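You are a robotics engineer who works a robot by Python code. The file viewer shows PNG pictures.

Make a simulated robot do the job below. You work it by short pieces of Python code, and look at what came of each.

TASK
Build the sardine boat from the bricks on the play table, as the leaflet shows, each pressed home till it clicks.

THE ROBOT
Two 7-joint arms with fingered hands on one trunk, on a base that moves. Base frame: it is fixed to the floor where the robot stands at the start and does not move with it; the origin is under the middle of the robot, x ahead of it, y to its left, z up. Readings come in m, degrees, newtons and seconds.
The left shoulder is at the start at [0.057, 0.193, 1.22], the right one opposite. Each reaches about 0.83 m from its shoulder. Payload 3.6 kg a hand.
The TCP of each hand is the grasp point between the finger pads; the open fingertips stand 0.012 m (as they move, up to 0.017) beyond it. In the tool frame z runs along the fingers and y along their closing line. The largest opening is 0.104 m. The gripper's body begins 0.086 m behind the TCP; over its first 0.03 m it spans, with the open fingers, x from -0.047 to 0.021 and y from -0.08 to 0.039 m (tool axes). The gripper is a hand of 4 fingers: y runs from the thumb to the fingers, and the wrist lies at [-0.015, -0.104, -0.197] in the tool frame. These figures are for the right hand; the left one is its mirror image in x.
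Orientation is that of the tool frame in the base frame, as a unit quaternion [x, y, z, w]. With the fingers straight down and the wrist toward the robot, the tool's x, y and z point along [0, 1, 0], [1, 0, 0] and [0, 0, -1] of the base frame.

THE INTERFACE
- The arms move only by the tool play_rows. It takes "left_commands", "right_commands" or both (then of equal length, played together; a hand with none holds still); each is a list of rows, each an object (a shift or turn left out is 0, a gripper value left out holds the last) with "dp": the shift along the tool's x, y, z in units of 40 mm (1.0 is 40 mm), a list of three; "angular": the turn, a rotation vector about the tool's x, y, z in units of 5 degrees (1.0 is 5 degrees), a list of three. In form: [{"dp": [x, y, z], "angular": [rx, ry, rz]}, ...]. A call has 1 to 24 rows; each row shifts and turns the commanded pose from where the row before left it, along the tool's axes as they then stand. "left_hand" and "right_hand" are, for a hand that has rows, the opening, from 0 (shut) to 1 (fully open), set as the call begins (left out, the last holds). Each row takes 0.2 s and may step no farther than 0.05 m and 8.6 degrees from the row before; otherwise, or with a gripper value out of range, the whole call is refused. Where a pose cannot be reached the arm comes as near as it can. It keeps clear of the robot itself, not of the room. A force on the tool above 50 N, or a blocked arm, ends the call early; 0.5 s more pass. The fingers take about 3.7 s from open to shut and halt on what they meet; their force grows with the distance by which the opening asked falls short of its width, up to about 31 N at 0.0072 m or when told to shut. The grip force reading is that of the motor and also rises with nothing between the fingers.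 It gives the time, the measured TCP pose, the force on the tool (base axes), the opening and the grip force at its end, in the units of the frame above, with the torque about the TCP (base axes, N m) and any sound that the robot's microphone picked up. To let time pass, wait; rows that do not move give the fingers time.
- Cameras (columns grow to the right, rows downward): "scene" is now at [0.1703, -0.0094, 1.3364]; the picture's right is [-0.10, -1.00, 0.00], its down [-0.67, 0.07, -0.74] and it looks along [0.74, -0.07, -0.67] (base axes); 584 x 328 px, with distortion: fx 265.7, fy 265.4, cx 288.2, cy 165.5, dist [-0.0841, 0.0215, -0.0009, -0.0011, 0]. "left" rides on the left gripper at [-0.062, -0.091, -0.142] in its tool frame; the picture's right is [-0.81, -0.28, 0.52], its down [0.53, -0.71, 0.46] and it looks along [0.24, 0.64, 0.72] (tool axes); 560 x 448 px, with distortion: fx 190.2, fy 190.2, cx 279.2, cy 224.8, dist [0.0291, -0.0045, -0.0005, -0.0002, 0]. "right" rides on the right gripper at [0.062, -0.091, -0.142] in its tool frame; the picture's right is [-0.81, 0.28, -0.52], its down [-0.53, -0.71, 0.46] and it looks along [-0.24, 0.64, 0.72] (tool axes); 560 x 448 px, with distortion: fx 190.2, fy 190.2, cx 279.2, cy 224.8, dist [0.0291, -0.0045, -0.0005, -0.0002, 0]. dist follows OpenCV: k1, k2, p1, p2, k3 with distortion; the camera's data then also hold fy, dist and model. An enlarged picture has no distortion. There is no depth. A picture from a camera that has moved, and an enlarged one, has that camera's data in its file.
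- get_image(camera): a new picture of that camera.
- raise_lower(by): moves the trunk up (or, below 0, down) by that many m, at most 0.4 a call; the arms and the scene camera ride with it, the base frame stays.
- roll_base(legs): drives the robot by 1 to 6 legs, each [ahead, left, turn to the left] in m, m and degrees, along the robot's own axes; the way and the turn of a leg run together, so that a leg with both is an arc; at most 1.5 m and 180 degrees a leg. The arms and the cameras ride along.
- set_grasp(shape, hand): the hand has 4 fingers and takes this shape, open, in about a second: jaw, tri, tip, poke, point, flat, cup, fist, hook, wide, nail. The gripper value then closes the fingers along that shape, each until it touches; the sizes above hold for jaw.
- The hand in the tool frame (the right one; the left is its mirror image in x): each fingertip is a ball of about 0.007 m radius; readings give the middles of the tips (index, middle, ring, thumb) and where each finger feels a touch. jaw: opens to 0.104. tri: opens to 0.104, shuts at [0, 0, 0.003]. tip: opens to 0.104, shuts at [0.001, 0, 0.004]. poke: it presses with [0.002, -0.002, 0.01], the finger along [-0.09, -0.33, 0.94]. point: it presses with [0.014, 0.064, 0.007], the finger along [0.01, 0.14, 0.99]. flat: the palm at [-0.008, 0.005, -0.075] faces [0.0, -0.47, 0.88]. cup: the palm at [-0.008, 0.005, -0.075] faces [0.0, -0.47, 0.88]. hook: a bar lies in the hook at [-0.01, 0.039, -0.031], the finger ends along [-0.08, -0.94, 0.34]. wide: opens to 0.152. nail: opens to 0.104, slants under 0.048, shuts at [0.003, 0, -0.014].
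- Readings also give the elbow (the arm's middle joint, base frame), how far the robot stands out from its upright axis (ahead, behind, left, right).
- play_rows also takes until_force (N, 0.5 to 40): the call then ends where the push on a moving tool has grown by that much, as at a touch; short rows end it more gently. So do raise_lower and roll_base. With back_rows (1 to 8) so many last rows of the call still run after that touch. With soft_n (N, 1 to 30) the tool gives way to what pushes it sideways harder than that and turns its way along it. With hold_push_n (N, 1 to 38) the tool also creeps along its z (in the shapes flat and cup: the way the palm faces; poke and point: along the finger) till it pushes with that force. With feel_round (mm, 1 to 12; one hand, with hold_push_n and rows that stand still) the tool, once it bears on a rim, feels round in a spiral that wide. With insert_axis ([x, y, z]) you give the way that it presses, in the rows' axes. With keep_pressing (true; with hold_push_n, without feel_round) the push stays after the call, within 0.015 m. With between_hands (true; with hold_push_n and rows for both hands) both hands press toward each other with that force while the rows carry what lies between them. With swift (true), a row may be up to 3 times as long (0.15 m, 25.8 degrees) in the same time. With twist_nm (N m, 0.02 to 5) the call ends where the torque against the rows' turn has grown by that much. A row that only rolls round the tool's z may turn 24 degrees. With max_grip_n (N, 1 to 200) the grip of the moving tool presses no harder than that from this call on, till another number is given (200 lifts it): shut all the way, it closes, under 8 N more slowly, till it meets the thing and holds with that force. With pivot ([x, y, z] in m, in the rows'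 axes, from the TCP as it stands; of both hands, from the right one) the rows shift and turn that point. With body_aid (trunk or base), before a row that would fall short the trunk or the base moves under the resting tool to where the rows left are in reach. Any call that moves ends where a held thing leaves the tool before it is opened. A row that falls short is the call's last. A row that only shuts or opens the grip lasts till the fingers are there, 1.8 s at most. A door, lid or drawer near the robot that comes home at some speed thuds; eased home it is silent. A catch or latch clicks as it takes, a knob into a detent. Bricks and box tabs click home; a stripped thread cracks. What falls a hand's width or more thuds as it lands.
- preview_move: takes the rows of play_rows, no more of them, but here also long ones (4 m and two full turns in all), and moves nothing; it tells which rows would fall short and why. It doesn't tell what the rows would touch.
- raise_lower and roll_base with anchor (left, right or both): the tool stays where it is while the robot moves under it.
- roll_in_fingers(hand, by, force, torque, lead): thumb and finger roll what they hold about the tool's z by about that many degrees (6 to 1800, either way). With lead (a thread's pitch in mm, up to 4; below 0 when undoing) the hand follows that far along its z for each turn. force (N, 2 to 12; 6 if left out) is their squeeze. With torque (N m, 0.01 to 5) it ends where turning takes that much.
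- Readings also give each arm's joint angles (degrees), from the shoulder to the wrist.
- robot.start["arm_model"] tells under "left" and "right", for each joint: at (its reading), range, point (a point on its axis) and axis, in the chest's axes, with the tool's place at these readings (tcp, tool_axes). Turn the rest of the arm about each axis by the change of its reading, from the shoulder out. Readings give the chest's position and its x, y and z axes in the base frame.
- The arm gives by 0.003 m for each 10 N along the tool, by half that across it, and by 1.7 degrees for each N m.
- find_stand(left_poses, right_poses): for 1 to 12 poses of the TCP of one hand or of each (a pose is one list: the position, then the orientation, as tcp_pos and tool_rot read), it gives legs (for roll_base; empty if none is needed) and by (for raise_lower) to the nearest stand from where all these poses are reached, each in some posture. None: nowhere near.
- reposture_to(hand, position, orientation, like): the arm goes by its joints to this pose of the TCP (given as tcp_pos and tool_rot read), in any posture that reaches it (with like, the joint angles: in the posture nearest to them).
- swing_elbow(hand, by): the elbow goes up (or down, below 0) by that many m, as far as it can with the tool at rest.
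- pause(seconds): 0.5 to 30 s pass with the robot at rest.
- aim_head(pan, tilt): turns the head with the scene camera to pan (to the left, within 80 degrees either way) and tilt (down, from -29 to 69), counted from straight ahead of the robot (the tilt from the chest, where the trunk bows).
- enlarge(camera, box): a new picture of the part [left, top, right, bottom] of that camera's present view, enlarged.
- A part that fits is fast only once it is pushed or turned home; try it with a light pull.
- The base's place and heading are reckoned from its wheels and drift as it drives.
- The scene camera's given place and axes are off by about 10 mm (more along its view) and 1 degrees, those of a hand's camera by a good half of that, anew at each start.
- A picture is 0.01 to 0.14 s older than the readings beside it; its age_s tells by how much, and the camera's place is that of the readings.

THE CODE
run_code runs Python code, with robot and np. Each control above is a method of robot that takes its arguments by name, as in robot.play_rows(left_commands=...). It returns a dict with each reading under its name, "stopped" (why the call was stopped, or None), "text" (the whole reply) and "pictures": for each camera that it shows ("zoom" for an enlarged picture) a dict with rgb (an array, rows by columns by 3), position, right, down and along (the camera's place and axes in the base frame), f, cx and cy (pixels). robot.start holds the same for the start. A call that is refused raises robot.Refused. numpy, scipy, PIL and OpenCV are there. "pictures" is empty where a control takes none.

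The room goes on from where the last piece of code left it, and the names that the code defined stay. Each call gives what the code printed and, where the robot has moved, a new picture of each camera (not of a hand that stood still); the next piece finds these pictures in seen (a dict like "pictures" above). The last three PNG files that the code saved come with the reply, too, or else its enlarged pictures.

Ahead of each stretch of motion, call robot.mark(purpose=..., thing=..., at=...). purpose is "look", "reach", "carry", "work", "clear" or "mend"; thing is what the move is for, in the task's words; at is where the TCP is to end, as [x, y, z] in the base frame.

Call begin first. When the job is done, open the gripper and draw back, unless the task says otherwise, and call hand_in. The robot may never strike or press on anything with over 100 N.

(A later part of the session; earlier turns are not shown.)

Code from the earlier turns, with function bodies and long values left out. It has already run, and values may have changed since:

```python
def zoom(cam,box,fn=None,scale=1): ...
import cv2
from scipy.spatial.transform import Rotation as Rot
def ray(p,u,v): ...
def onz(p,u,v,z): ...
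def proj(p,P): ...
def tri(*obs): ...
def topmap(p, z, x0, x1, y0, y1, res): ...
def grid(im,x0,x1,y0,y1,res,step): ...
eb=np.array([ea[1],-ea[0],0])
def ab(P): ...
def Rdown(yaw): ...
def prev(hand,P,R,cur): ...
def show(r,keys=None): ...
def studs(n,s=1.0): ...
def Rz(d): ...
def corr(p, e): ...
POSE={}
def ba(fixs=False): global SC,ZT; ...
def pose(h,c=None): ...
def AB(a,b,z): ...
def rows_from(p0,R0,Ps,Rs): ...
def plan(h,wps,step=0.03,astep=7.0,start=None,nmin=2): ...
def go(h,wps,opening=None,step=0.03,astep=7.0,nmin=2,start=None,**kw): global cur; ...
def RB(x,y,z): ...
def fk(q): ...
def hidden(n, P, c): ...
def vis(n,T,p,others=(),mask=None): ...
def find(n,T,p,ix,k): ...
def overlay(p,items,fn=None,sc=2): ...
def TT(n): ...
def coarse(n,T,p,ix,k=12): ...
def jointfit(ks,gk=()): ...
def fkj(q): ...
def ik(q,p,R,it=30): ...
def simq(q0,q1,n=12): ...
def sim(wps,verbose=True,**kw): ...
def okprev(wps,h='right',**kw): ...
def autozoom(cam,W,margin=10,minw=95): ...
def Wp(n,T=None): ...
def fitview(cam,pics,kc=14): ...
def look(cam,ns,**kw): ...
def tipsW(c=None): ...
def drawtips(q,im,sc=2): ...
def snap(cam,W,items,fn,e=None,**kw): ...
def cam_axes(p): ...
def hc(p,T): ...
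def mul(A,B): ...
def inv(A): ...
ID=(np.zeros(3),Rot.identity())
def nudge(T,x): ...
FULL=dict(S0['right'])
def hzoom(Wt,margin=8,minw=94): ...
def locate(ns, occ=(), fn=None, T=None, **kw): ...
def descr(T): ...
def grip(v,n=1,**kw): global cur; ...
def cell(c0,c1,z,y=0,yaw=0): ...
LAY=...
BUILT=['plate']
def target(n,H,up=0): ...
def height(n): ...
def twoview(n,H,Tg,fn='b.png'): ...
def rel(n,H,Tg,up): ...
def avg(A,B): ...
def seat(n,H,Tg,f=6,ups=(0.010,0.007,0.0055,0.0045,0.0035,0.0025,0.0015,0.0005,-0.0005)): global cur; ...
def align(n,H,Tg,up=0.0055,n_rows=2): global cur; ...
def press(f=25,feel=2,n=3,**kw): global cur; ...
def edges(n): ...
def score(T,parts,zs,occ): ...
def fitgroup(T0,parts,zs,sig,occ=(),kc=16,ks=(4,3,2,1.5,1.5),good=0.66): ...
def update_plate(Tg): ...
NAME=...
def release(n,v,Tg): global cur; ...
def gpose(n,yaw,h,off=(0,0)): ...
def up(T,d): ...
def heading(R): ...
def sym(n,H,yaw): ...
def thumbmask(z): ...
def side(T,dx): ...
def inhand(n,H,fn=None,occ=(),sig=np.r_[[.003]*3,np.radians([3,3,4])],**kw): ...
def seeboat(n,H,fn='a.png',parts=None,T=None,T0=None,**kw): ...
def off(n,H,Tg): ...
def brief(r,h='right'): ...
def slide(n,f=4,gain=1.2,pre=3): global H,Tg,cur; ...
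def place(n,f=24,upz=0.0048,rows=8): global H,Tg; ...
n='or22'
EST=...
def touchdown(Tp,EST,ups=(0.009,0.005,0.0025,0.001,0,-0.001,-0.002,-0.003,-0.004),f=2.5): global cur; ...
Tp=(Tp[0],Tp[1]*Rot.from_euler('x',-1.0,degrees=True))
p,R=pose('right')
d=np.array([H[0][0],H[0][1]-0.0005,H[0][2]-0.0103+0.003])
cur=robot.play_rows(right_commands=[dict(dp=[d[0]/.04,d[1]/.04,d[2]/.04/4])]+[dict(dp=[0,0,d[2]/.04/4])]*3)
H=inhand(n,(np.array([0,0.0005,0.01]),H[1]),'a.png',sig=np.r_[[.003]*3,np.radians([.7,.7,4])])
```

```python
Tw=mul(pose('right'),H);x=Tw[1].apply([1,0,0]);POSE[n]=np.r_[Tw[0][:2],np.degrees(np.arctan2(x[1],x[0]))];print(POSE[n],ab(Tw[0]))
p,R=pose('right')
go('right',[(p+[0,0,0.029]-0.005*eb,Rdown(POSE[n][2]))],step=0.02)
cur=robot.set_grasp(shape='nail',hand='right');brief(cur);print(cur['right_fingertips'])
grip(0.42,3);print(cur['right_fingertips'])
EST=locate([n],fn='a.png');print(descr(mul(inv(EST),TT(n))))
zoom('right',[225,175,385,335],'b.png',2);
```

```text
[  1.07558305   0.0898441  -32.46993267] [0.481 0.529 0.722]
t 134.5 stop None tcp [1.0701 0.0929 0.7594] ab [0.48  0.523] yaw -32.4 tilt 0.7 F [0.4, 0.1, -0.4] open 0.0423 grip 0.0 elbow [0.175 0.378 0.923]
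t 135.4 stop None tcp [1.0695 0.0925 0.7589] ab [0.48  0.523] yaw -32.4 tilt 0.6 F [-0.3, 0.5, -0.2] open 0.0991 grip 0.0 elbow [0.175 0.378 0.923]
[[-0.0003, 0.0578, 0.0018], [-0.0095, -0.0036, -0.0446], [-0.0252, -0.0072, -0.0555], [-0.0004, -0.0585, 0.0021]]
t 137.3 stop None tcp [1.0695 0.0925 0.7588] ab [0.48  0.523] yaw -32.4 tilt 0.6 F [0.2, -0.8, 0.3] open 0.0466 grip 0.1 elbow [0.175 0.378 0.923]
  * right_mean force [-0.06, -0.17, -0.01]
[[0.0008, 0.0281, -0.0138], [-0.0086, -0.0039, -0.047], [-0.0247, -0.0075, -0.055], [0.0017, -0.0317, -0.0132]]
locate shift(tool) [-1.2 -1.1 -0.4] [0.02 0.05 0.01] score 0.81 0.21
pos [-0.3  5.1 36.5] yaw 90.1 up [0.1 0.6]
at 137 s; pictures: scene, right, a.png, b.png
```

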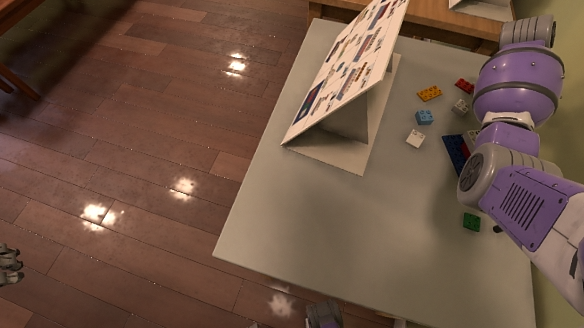

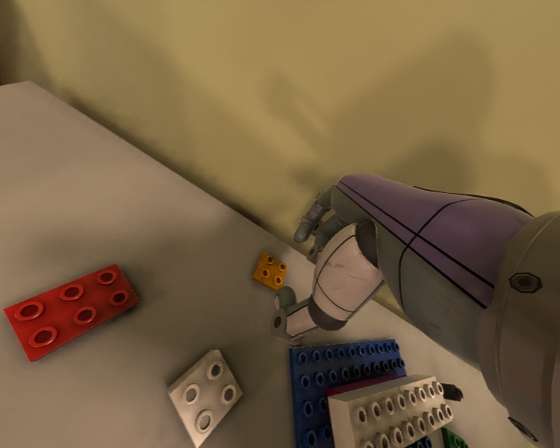

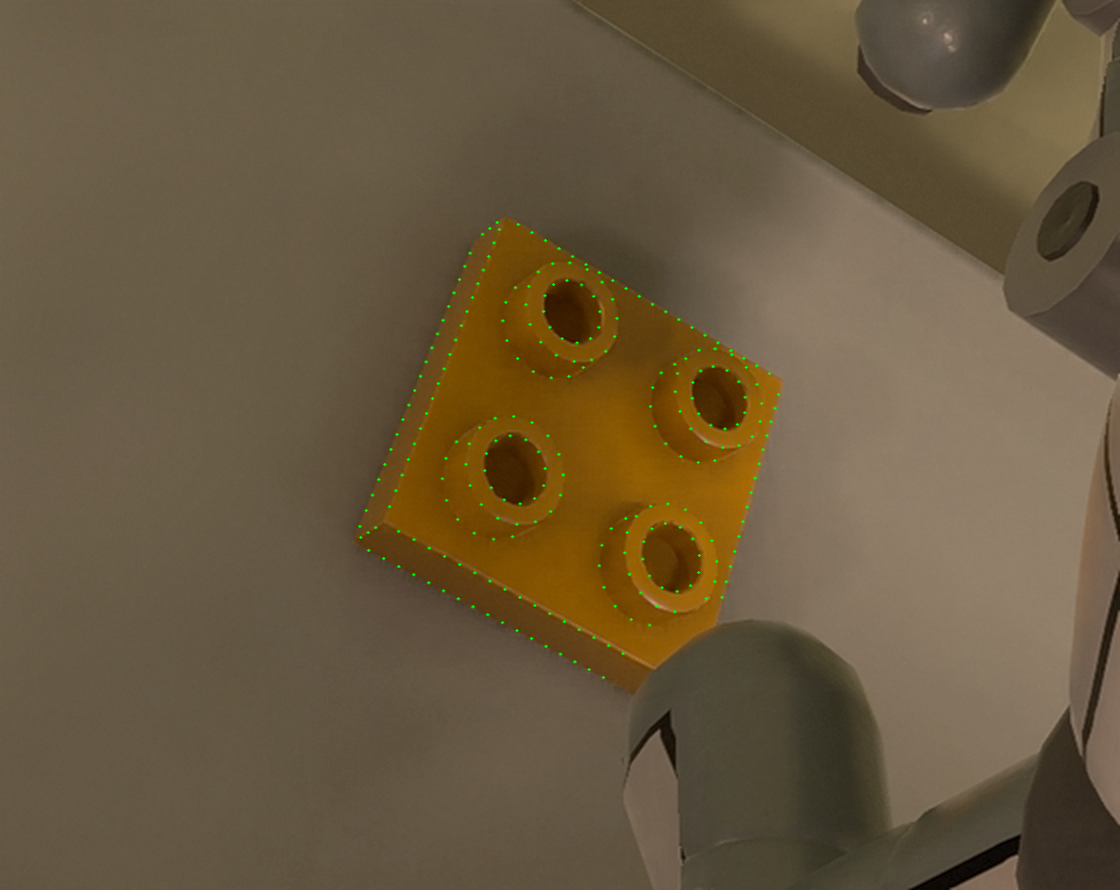

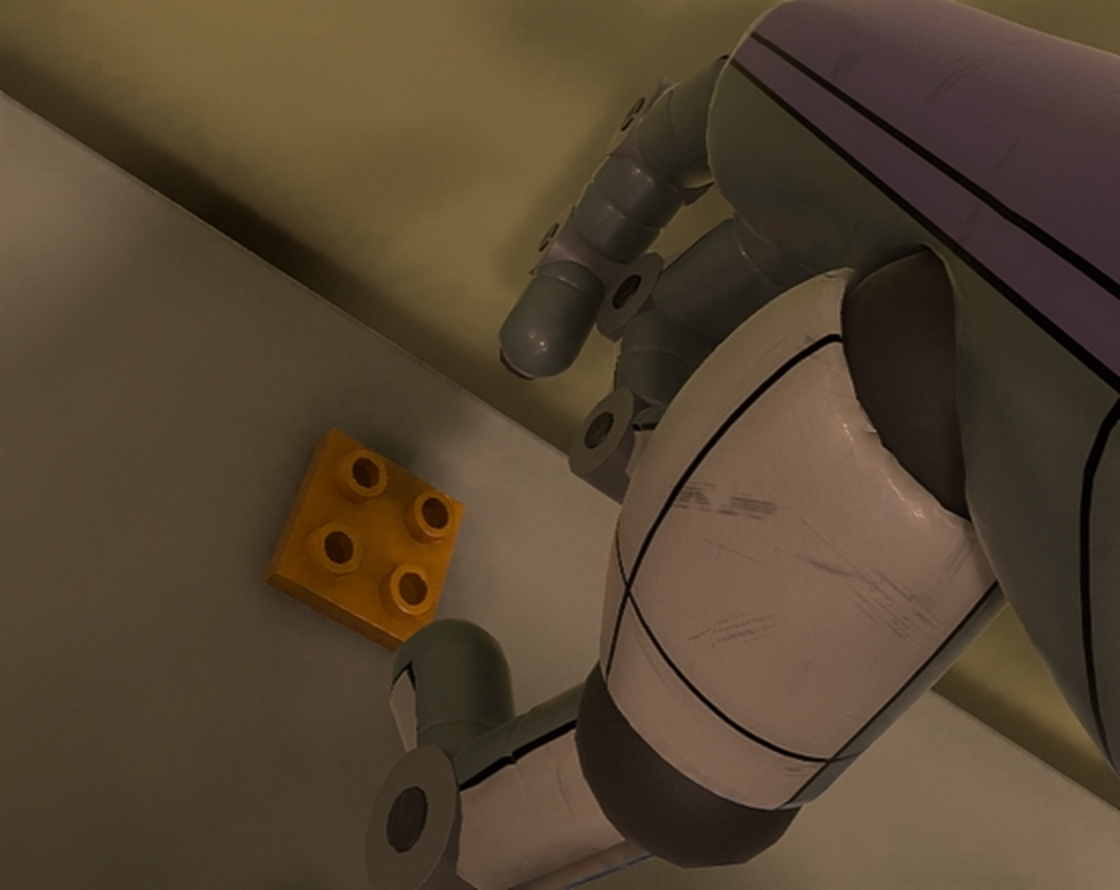

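```python
_tm=thumbmask
def thumbmask(z):
    if cur['right_shape']!='nail':return _tm(z)
    q=hc(z,ID);m=np.ones(z['rgb'].shape[:2],np.uint8);tip=np.array(cur['right_fingertips'][3])
    for s in np.linspace(0,1,10):
        P=tip+s*np.array([0,-.02,-.016]);r=.0078;d=P-q['position'];d/=np.linalg.norm(d);a=np.cross(d,[0,0,1.]);a/=np.linalg.norm(a);b=np.cross(d,a);t=np.linspace(0,6.283,24)
        cv2.fillPoly(m,[proj(q,P+r*(np.outer(np.cos(t),a)+np.outer(np.sin(t),b))).astype(np.int32)],0)
    F=hc(FULL,ID);pts=[]
    for u,v in[(306,308),(312,290),(315,265),(328,240),(350,224),(420,220),(420,320),(315,330)]:
        o,d=ray(F,u,v);pts.append(o+0.1*d)
    cv2.fillPoly(m,[proj(q,pts).astype(np.int32)],0)
    return m>0
Tp=gpose(n,POSE[n][2],-0.0065,(0.001,0.0005))
robot.mark(purpose='reach',thing=NAME[n],at=Tp[0].tolist())
touchdown(Tp,EST,ups=(0.03,0.018,0.009,0.005,0.0025,0.001,0,-0.001,-0.002,-0.003,-0.004,-0.005),f=3)
H=inhand(n,mul(inv(Tp),TT(n)),'a.png',sig=np.r_[[.003]*3,np.radians([.5,.5,2])])
if H[0][2]<-0.003:
    grip(0,6,max_grip_n=8,hold_push_n=3);print(cur['right_fingertips']);H=inhand(n,H,'b.png',kc=22)
```

```text
t 140.9 stop stopped in row 11 (right hand): the force on the tool changed by as much as was asked; the commanded pose now lies on the row's line, as far along as the tool got tcp [1.0717 0.0891 0.7132] ab [0.478 0.527] yaw -32.4 tilt 0.3 F [0.4, 0.2, 0.7] open 0.0438 grip 0.1 elbow [0.177 0.379 0.921]
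  * right_touch [[0.0042, 0.0265, -0.005], None, None, None]
[[0.0016, 0.0284, -0.0141], [-0.0086, -0.0039, -0.047], [-0.0247, -0.0075, -0.055], [0.0019, -0.0293, -0.0153]]
in hand pos [ 0.8  1.1 -8.2] yaw 90.0 up [-0.4 -0.4] score 0.71 0.21
t 143.6 stop None tcp [1.0714 0.0896 0.7132] ab [0.478 0.526] yaw -32.4 tilt 0.3 F [-0.7, -0.4, 2.2] open 0.0262 grip 8.6 elbow [0.177 0.379 0.921]
  * right_mean force [-1.18, 0.01, 3.62]
  * right_touch [[-0.0007, 0.0152, -0.0096], None, None, [0.0008, -0.017, -0.0091]]
[[0.0019, 0.0198, -0.0143], [-0.0091, -0.0021, -0.059], [-0.0266, -0.0046, -0.0662], [0.0025, -0.0224, -0.0148]]
in hand pos [ 0.9 -1.  -8.1] yaw 89.1 up [-0.2 -0.2] score 0.74 0.21
at 144 s; pictures: scene, right, a.png, b.png
```

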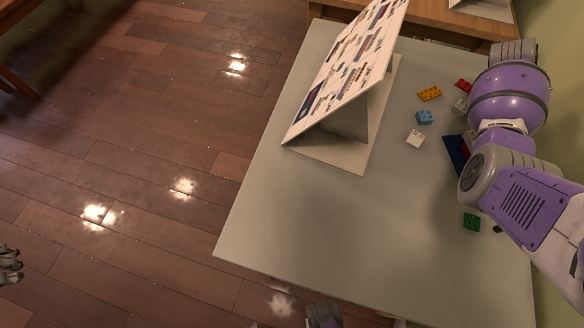

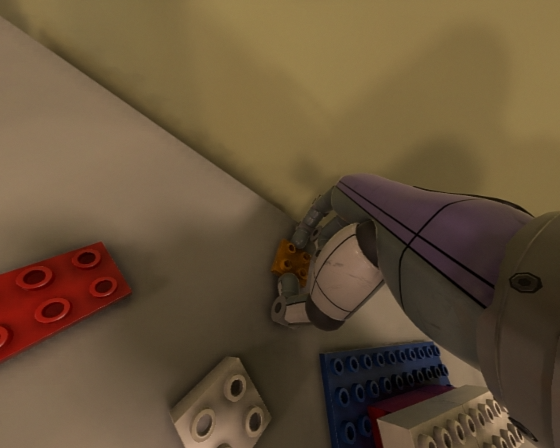

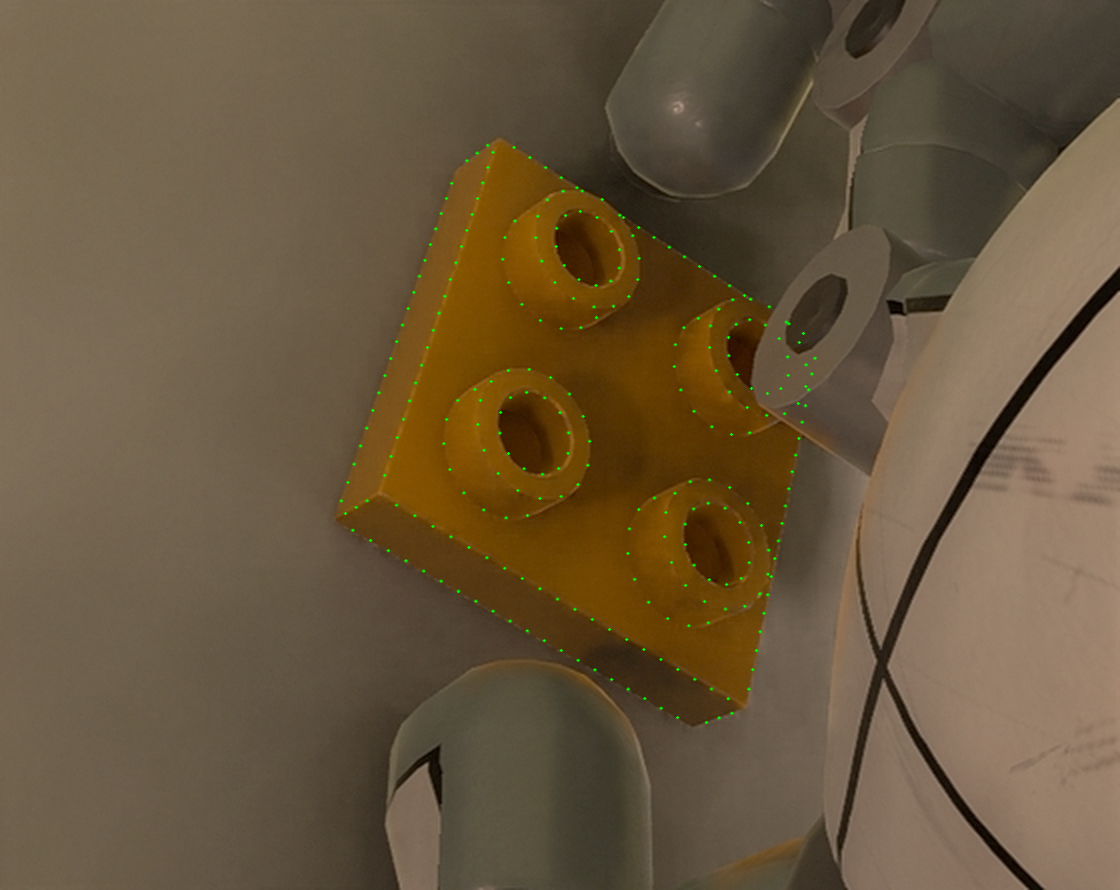

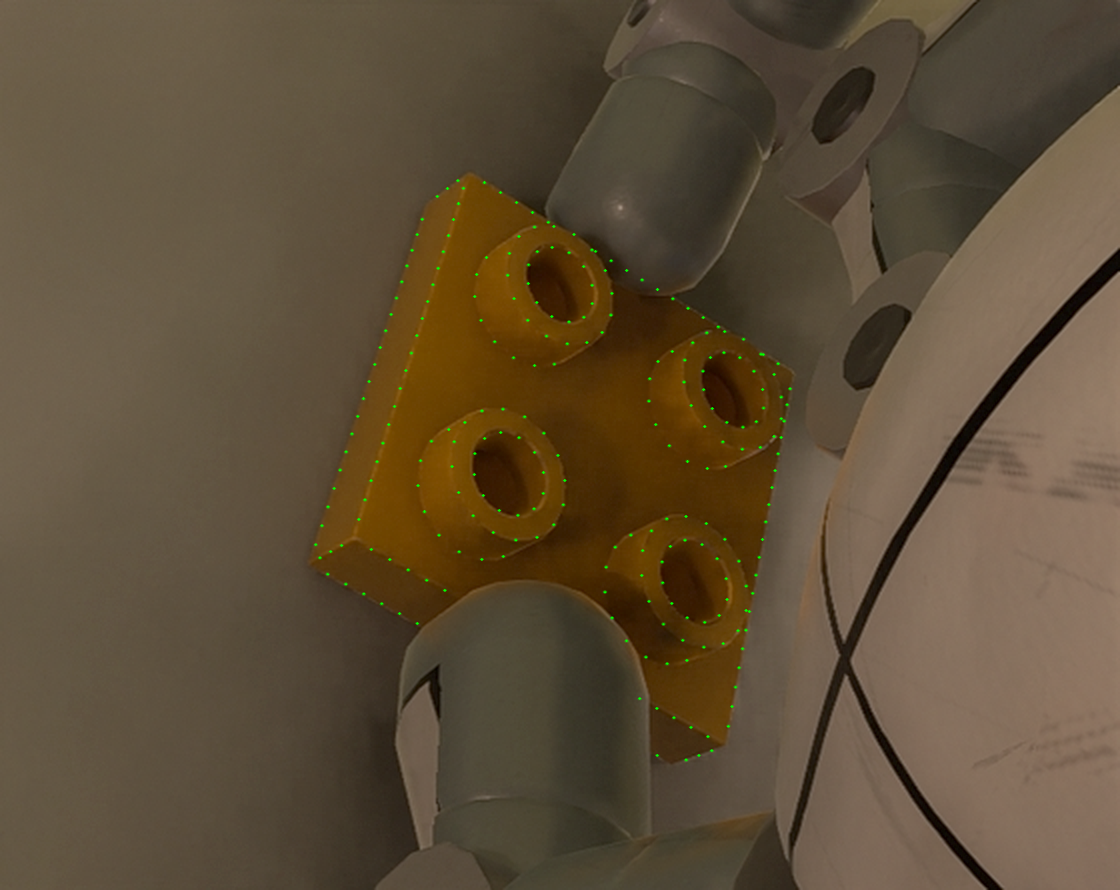

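```python
H=sym(n,H,-11);robot.mark(purpose='carry',thing=NAME[n],at=target(n,H)[0].tolist())
H0=H
cur=robot.play_rows(right_commands=[dict(dp=[0,0,-0.1]),dict(dp=[0,0,-0.2]),dict(dp=[0,0,-0.2])]);brief(cur)
H=inhand(n,H,'b.png',kc=14)
if np.linalg.norm(H[0]-H0[0])<0.003 and (H[1]*H0[1].inv()).magnitude()<0.1:
    T1=target(n,H,0.012);p,R=pose('right');wps=[(np.r_[p[:2]-0.006*eb[:2],0.78],R),up(T1,0.014),T1];sim(wps,step=0.022)
    if okprev(wps,step=0.022):
        go('right',wps,step=0.022);H=inhand(n,H,kc=10);Tg=seeboat(n,H)
```

```text
t 144.6 stop None tcp [1.0724 0.0904 0.7328] ab [0.48  0.526] yaw -32.4 tilt 0.4 F [-0.6, -0.1, 0.0] open 0.0258 grip 8.5 elbow [0.176 0.38  0.92 ]
  * right_touch [[0.0002, 0.0157, -0.0089], None, None, [-0.0007, -0.0164, -0.0091]]
in hand pos [ 0.8 -1.  -7.7] yaw -0.7 up [5.1 0.1] score 0.77 0.19
sim: elbow end [0.051 0.369 0.855] max b 0.38 min z 0.855 wrist end [0.319 0.358 0.966] b range 0.358 0.422 err 0.0001 q [ 32.  10.  35. 110. -26. -98.  62.]
t 147.0 stop None tcp [0.9528 0.0612 0.7697] ab [0.389 0.443] yaw -11.2 tilt 5.3 F [-0.1, 1.0, -1.3] open 0.0258 grip 8.7 elbow [0.051 0.369 0.852]
  * right_touch [[-0.0003, 0.0146, -0.009], None, None, [-0.0014, -0.0162, -0.0085]]
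in hand pos [ 0.8 -0.9 -7.6] yaw -0.7 up [5.4 0.2] score 0.80 0.21
boat shift(tool) [ 0.8  1.1 -0.6] [-0.04  0.15 -0.09] score 0.82 0.17
>> piece from its seat: pos [-0.2  0.2  9.8] yaw -0.3 up [0.3 0. ]
plate [9.43600e-01 1.45000e-02 7.97838e+01] z 0.7226
at 147 s; pictures: scene, right, b.png, a.png
```

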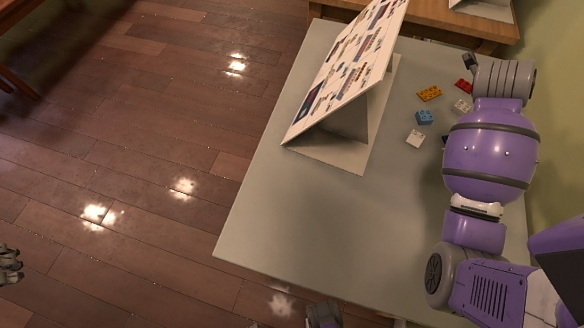

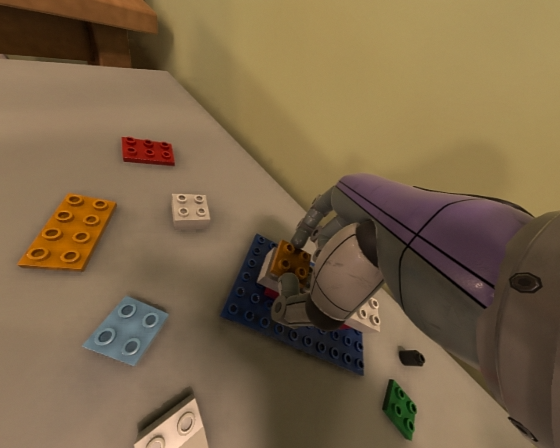

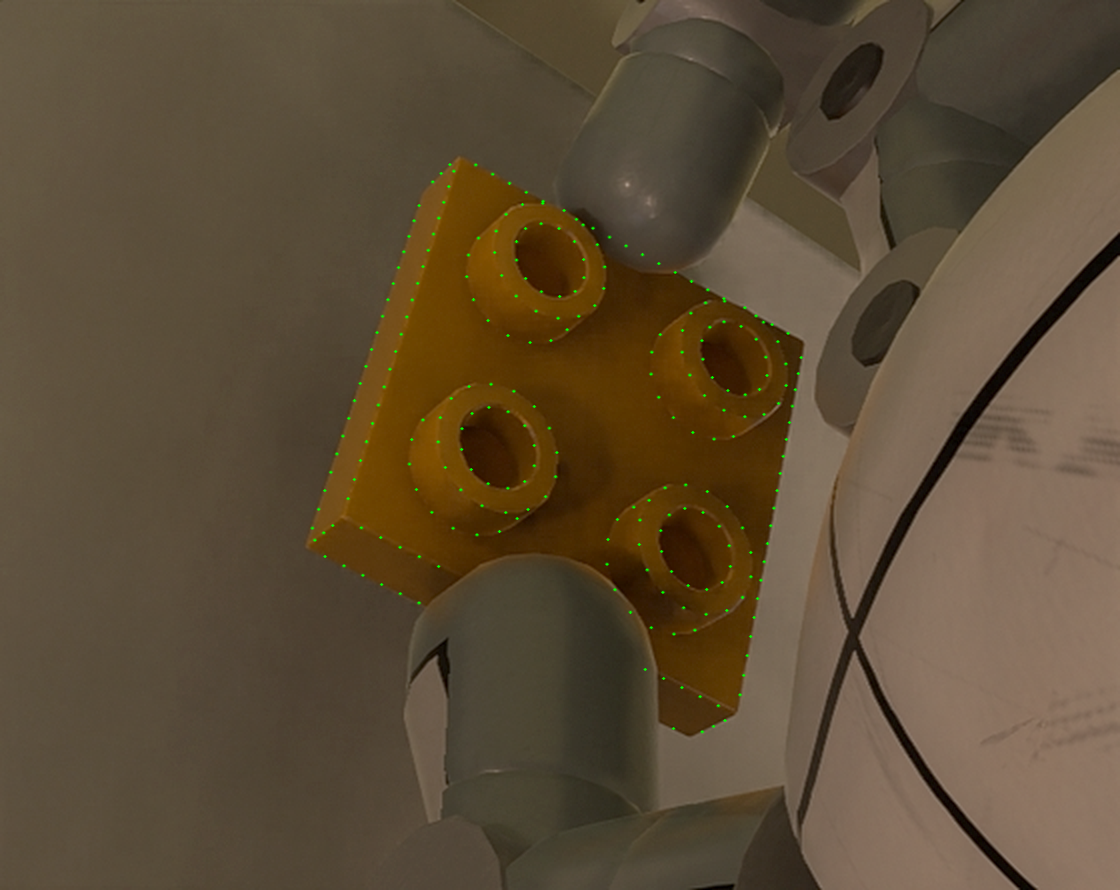

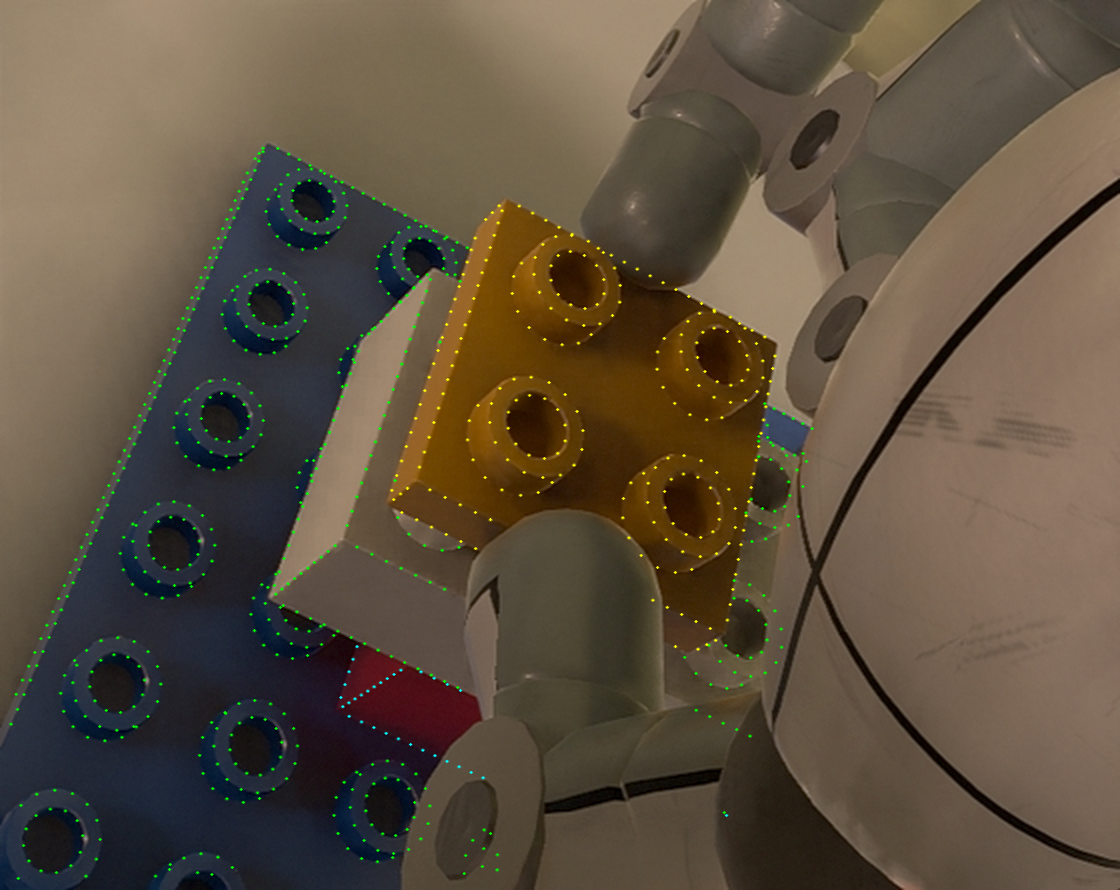

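```python
def vaxis():return [float(c) for c in pose('right')[1].inv().apply([0,0,-1])]
def slide(n,f=4,gain=1.2,pre=3,**kw):
    global cur,H,Tg
    o=off(n,H,Tg)[0];d=mul(Tg,LAY[n])[1].apply([-o[0],-o[1],0])*gain
    cur=robot.play_rows(right_commands=[{}]*pre+[dict(dp=[float(c) for c in d/0.04/2])]*2+[{}],hold_push_n=f,**kw);brief(cur)
    H=inhand(n,H,kc=12);Tg=seeboat(n,H)
robot.mark(purpose='work',thing=NAME[n],at=target(n,H)[0].tolist())
align(n,H,Tg,0.0048);H=inhand(n,H,kc=4);Tg=seeboat(n,H)
if np.linalg.norm(off(n,H,Tg)[0][:2])<0.002:
    try:slide(n,3,1.0,0,insert_axis=vaxis())
    except robot.Refused as e:print('refused',e);slide(n,3,1.0,0)
```

```text
t 147.9 stop None tcp [0.9518 0.0616 0.7644] ab [0.389 0.442] yaw -11.1 tilt 5.4 F [-0.7, 0.0, -0.8] open 0.0258 grip 7.9 elbow [0.048 0.368 0.853]
  * right_touch [[-0.0005, 0.0151, -0.0093], None, None, [-0.0014, -0.0155, -0.0087]]
in hand pos [ 0.8 -1.  -7.7] yaw -0.7 up [5.4 0.3] score 0.81 0.19
boat shift(tool) [-0.1 -2.   0.2] [-0.18  0.    0.11] score 0.82 0.17
>> piece from its seat: pos [-0.  -0.7  5.5] yaw -0.0 up [-0.  0.]
plate [9.41700e-01 1.48000e-02 7.96581e+01] z 0.7218
t 148.9 stop None tcp [0.9521 0.0616 0.7627] ab [0.389 0.442] yaw -11.2 tilt 5.4 F [0.7, -0.2, 2.5] open 0.0258 grip 8.1 elbow [0.047 0.368 0.851]
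  * right_touch [[-0.0008, 0.0142, -0.009], None, None, [-0.0016, -0.0161, -0.0088]]
in hand pos [ 0.8 -0.8 -7.7] yaw -0.8 up [5.2 0.3] score 0.81 0.2
boat shift(tool) [-0.   1.  -0.3] [-0.1   0.02  0.11] score 0.82 0.18
>> piece from its seat: pos [ 0.  -0.   3.3] yaw 0.1 up [-0.2  0.1]
plate [9.4260e-01 1.4500e-02 7.9537e+01] z 0.7223
at 149 s; pictures: scene, right, a.png
```

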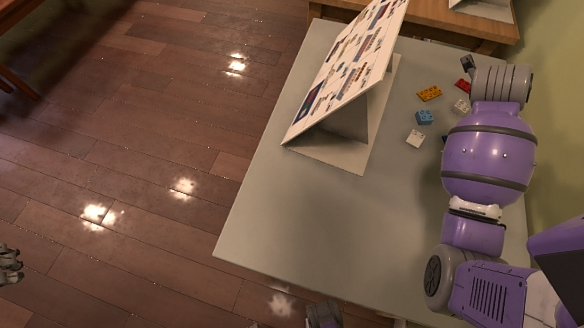

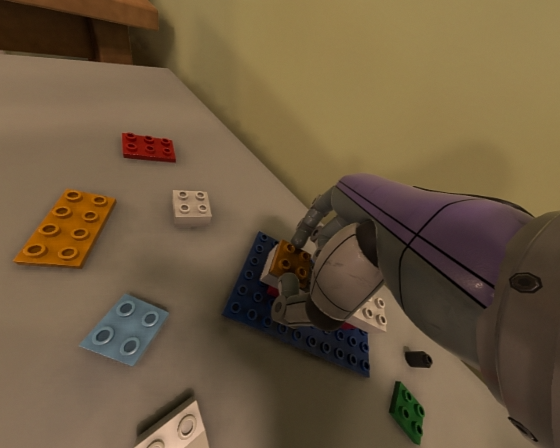

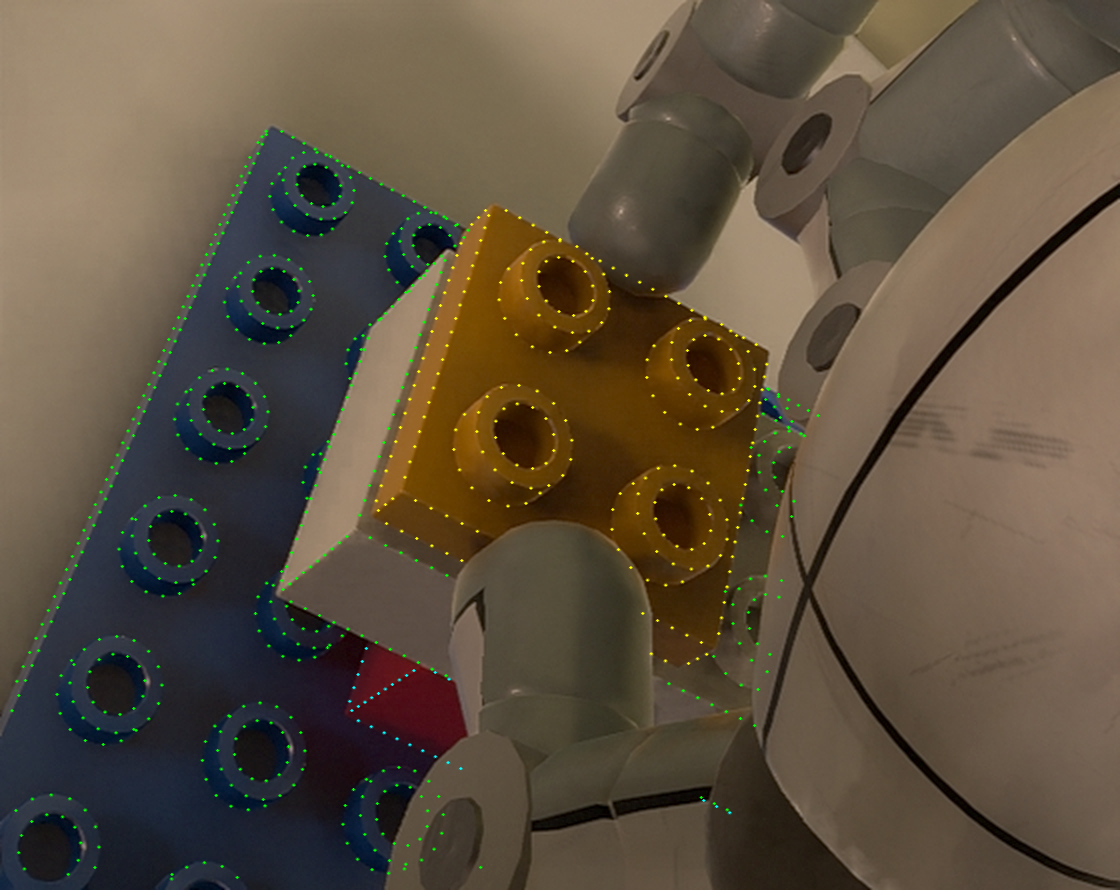

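```python
grip(0,1,max_grip_n=20);H=inhand(n,H,kc=10)
press(14,0,8,insert_axis=vaxis());H=inhand(n,H,kc=14);Tg=seeboat(n,H)
```

```text
t 149.6 stop None tcp [0.9523 0.0615 0.7628] ab [0.389 0.442] yaw -11.2 tilt 5.4 F [0.7, 0.1, 3.0] open 0.0253 grip 20.1 elbow [0.047 0.368 0.851]
  * right_mean force [0.68, -0.28, 2.57]
  * right_touch [[-0.0017, 0.0154, -0.0084], None, None, [-0.0014, -0.0174, -0.0081]]
in hand pos [ 0.8 -1.2 -7.7] yaw -0.5 up [ 5.1 -0.8] score 0.77 0.21
t 151.3 stop None tcp [0.9532 0.0607 0.7593] ab [0.389 0.443] yaw -11.2 tilt 5.7 F [-2.2, -0.8, 12.0] open 0.0259 grip 20.3 elbow [0.044 0.367 0.854]
  * right_mean force [-1.23, -0.62, 10.68]
  * right_touch [[-0.0017, 0.0147, -0.0091], None, None, [-0.0008, -0.0171, -0.0078]]
in hand pos [ 0.7 -1.5 -8.2] yaw -0.7 up [ 5.6 -0.7] score 0.75 0.2
boat shift(tool) [-0.8  0.4 -0.6] [-0.01  0.04  0.09] score 0.80 0.17
>> piece from its seat: pos [ 0.1 -0.   0.2] yaw 0.1 up [-0.   1.2]
plate [9.42900e-01 1.36000e-02 7.94512e+01] z 0.7225
at 151 s; pictures: scene, right, a.png
```

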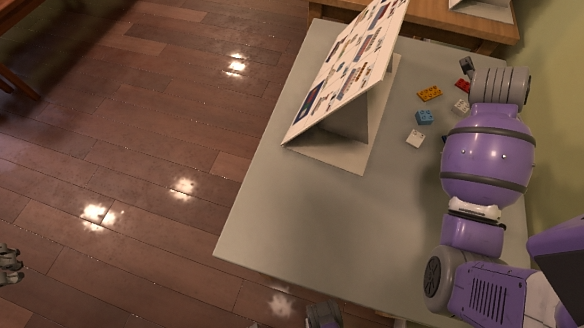

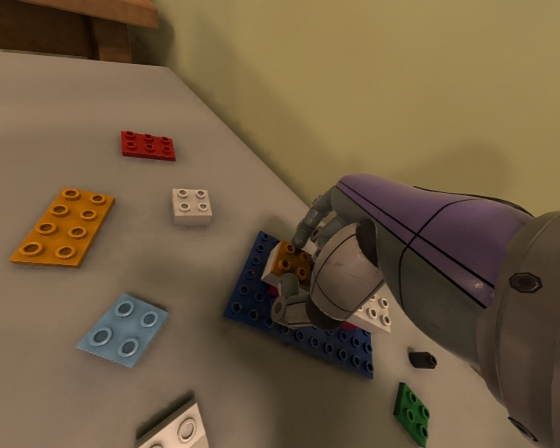

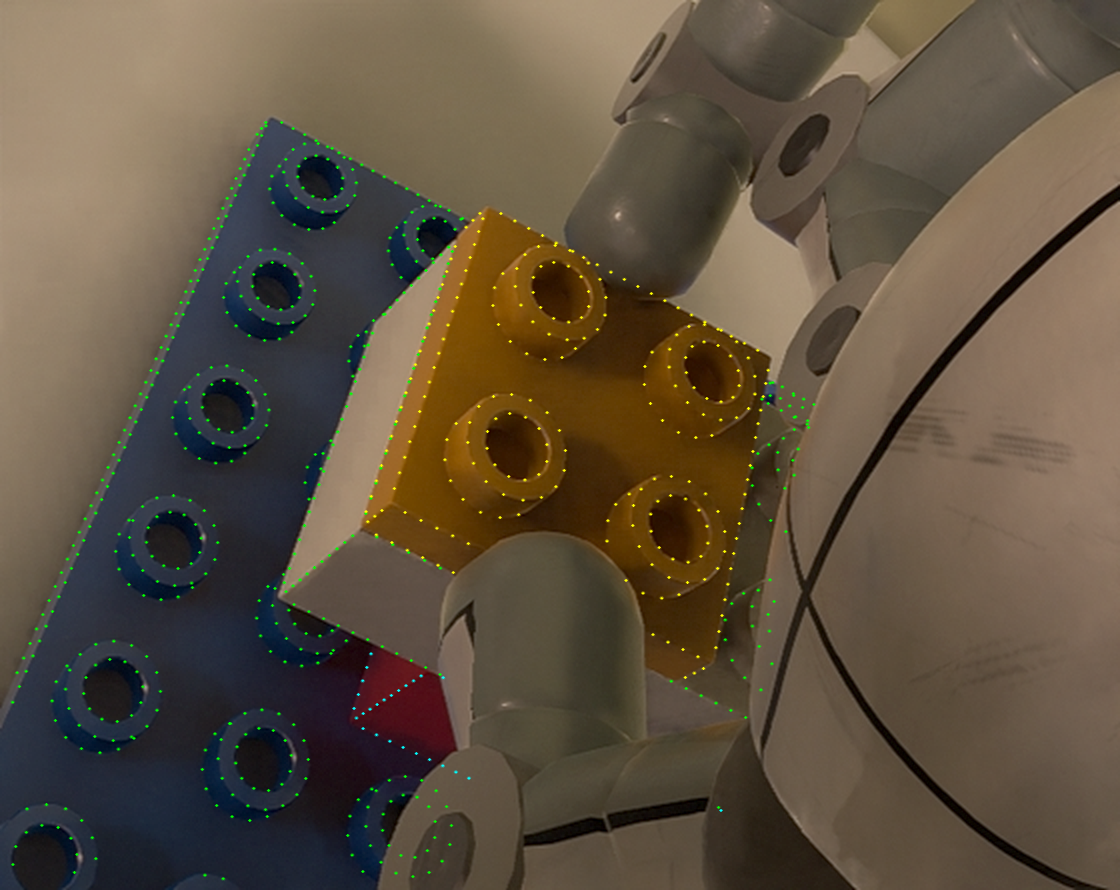

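```python
cur=robot.play_rows(right_commands=[dict(angular=[0.15,0,0])]*2+[{}]*3,hold_push_n=18,insert_axis=vaxis(),pivot=[0,0,-0.008]);brief(cur)
H=inhand(n,H,kc=14);Tg=seeboat(n,H)
```

```text
t 152.7 stop None tcp [0.9523 0.061  0.7551] ab [0.389 0.442] yaw -11.2 tilt 6.1 F [-1.0, -1.7, 14.0] open 0.0263 grip 19.8 elbow [0.043 0.366 0.853]
  * right_mean force [-0.97, -1.06, 15.01]
  * right_touch [[0.0022, 0.0141, -0.0122], None, None, [-0.0001, -0.0174, -0.0105]]
  * heard click
in hand pos [  1.   -1.5 -11.4] yaw -0.8 up [ 6.  -1.5] score 0.73 0.2
boat shift(tool) [-0.  -0.4  0.4] [-0.04  0.05 -0.09] score 0.81 0.17
>> piece from its seat: pos [0.1 0.2 0.1] yaw 0.1 up [0.  0.3]
plate [9.42500e-01 1.38000e-02 7.95377e+01] z 0.7216
at 153 s; pictures: scene, right, a.png
```

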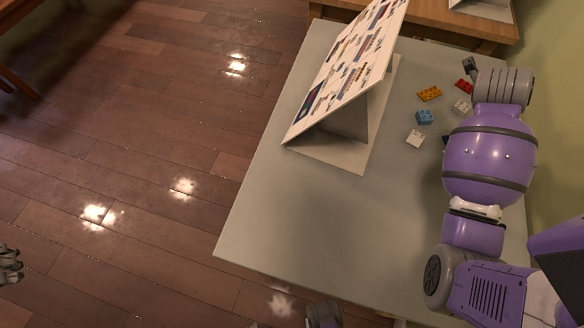

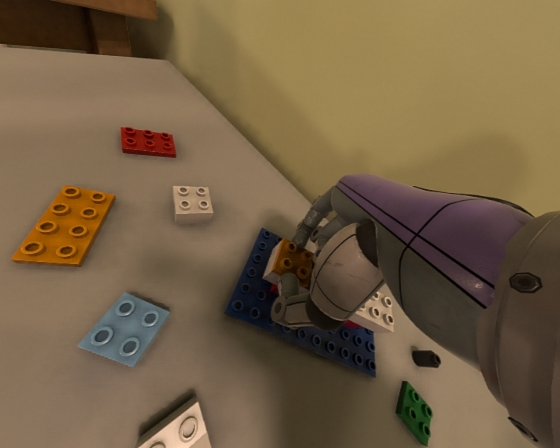

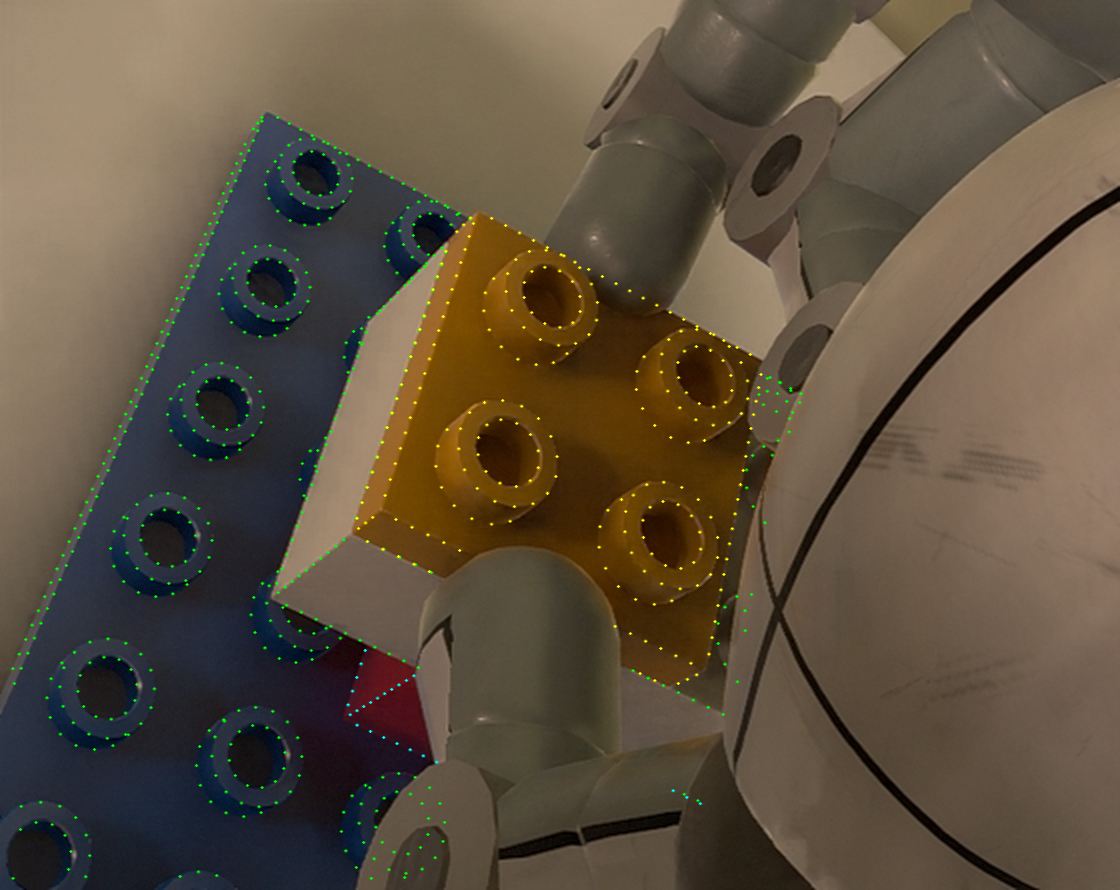

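```python
def near(Tp,n):
    for m in POSE:
        if m==n or (m in BUILT and m!='plate'):continue
        P=Wp(m,mul(inv(Tp),TT(m)));k=(np.abs(P[:,0])<0.02)&(np.abs(P[:,1])<0.09)
        if k.any():
            k2=np.abs(P[:,0]-.001)<0.011;print('near',m,P[k][np.abs(P[k][:,1]).argmin()].round(3),P[k2][np.abs(P[k2][:,1]).argmin()].round(3) if k2.any() else None)
release(n,0.42,Tg)
n='or24';Tp=gpose(n,POSE[n][2]+90,-0.008,(0.0005,-0.0005));near(Tp,n)
robot.mark(purpose='reach',thing=NAME[n],at=Tp[0].tolist())
wps=[up(pose('right'),0.035),up(Tp,0.06),up(Tp,0.03)];E,_=sim(wps,step=0.025,astep=8)
if E[:,1].max()<0.525 and okprev(wps,step=0.025,astep=8):
    go('right',wps,step=0.025,astep=8)
    EST=locate([n],fn='a.png');print(descr(mul(inv(EST),TT(n))),cur['right_fingertips'])
```

```text
plate [9.42500e-01 1.38000e-02 7.95377e+01] z 0.7216
eased [1.1, -0.4, 6.9] [0.9522, 0.0606, 0.7553] None
t 155.3 stop None tcp [0.9523 0.0607 0.7549] ab [0.389 0.443] yaw -11.4 tilt 6.0 F [0.0, -0.2, -0.7] open 0.0433 grip 0.0 elbow [0.046 0.373 0.856]
  * right_mean force [0.0, 0.16, 1.21]
near w22 [-0.019 -0.065 -0.027] None
sim: elbow end [0.175 0.454 0.947] max b 0.467 min z 0.856 wrist end [0.463 0.431 0.941] b range 0.363 0.431 err 0.0 q [ 45.  42.  14.  64.  57. -64. -41.]
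t 159.3 stop None tcp [0.949  0.2301 0.7414] ab [0.528 0.346] yaw 100.9 tilt 0.5 F [0.9, 0.0, 0.5] open 0.0433 grip 0.1 elbow [0.176 0.452 0.943]
locate shift(tool) [-1.   0.3 -0.2] [0.09 0.04 0.  ] score 0.86 0.18
pos [-2.3 -1.2 19.2] yaw -179.3 up [ 0.2 -0.3] [[0.0004, 0.0289, -0.0134], [-0.0092, -0.0045, -0.0469], [-0.0249, -0.0079, -0.0564], [0.0012, -0.0301, -0.014]]
at 159 s; pictures: scene, right, a.png
```

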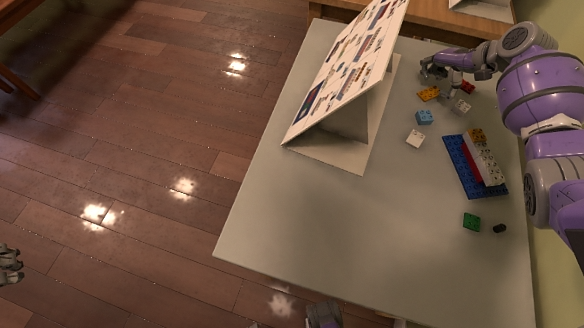

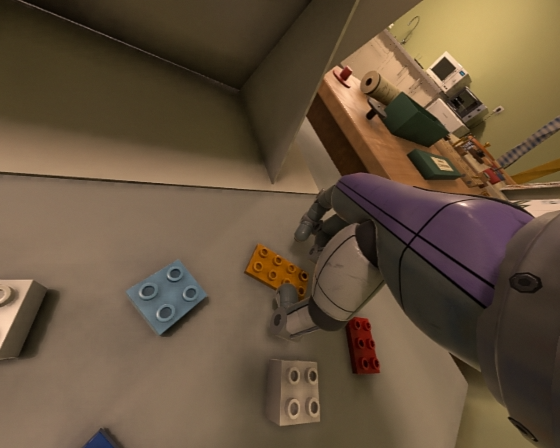

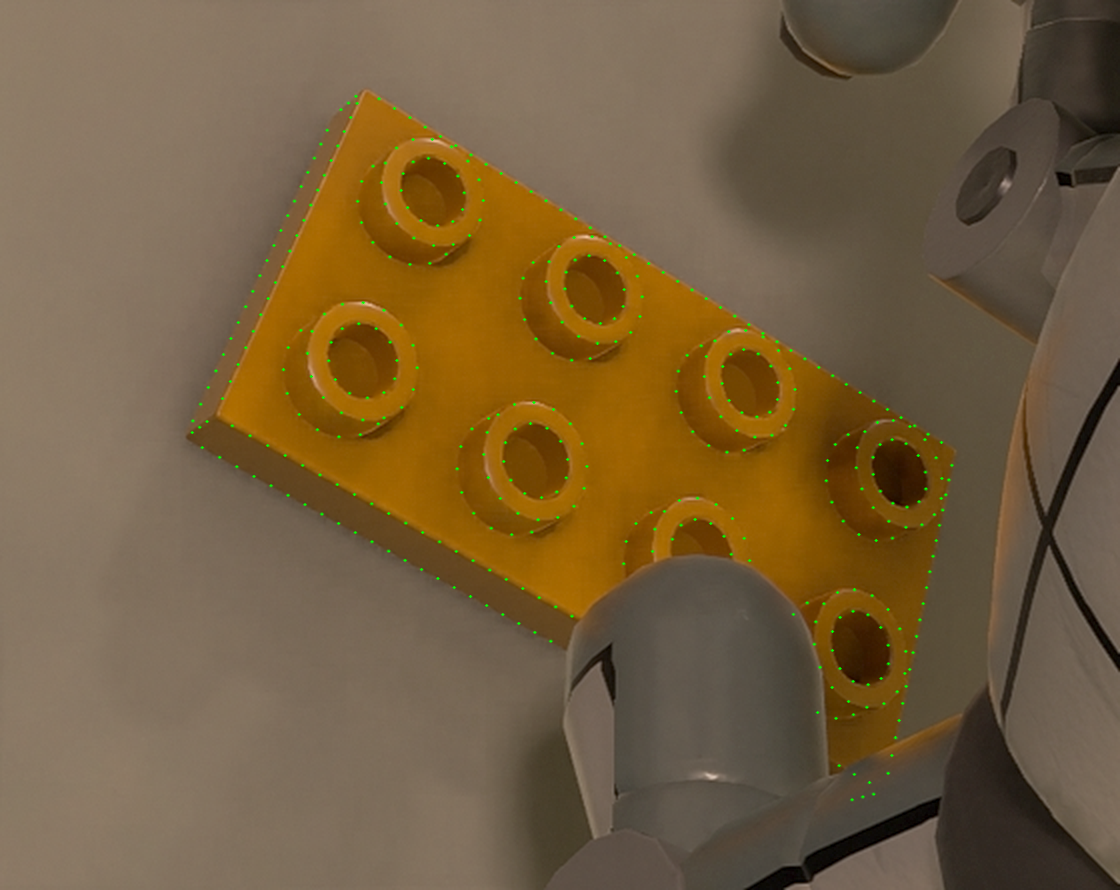

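```python
def nailpick(n,yaw,EST,g=10):
    global cur,H
    Tp=gpose(n,yaw,-0.0068,(0.0003,-0.0005))
    touchdown(Tp,EST,ups=(0.018,0.009,0.004,0.0015,0,0),f=3)
    H=inhand(n,mul(inv(Tp),TT(n)),sig=np.r_[[.003]*3,np.radians([.5,.5,2])])
    if H[0][2]>-0.0058:
        cur=robot.play_rows(right_commands=[dict(dp=[0,0,float((H[0][2]+0.007)/0.04)])]);H=inhand(n,H,sig=np.r_[[.003]*3,np.radians([.5,.5,2])])
    grip(0,2,max_grip_n=g);H=inhand(n,H,'a.png',kc=22)
    H=sym(n,H,-11);robot.mark(purpose='carry',thing=NAME[n],at=target(n,H)[0].tolist())
    if cur['right_grip_force']>0.7*g and cur['right_opening']>0.022:
        cur=robot.play_rows(right_commands=[dict(dp=[0,0,-0.1]),dict(dp=[0,0,-0.2]),dict(dp=[0,0,-0.2])]);brief(cur)
        H=inhand(n,H,'b.png',kc=14,sig=np.r_[[.003]*3,np.radians([5,8,4])])
nailpick(n,POSE[n][2]+90,EST)
```

```text
t 161.0 stop None tcp [0.9522 0.2291 0.7153] ab [0.529 0.35 ] yaw 100.1 tilt 0.1 F [0.4, 0.3, -0.3] open 0.0433 grip 0.0 elbow [0.175 0.444 0.938]
[[0.0004, 0.0289, -0.0134], [-0.0092, -0.0045, -0.0469], [-0.0249, -0.0079, -0.0564], [0.0012, -0.0301, -0.014]]
in hand pos [ 1.1 -0.7 -6.6] yaw 179.9 up [-0.   0.2] score 0.84 0.17
t 162.9 stop None tcp [0.9523 0.2293 0.716 ] ab [0.529 0.35 ] yaw 100.1 tilt 0.1 F [0.1, -0.4, 1.7] open 0.0258 grip 10.4 elbow [0.175 0.444 0.938]
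  * right_mean force [0.11, -0.1, 0.71]
  * right_touch [[-0.0005, 0.0148, -0.0078], None, None, [-0.0011, -0.0173, -0.0081]]
in hand pos [ 1.4 -1.1 -5.8] yaw -179.1 up [-0.   0.2] score 0.83 0.17
t 163.9 stop None tcp [0.9516 0.2296 0.7362] ab [0.529 0.349] yaw 100.1 tilt 0.2 F [0.5, -0.6, -0.5] open 0.0254 grip 9.7 elbow [0.177 0.451 0.946]
  * right_touch [[-0.0012, 0.0155, -0.0085], None, None, [-0.0014, -0.017, -0.0067]]
in hand pos [ 1.4 -1.2 -5.6] yaw 1.0 up [ 2.4 -0.3] score 0.78 0.2
at 164 s; pictures: scene, right, a.png, b.png
```

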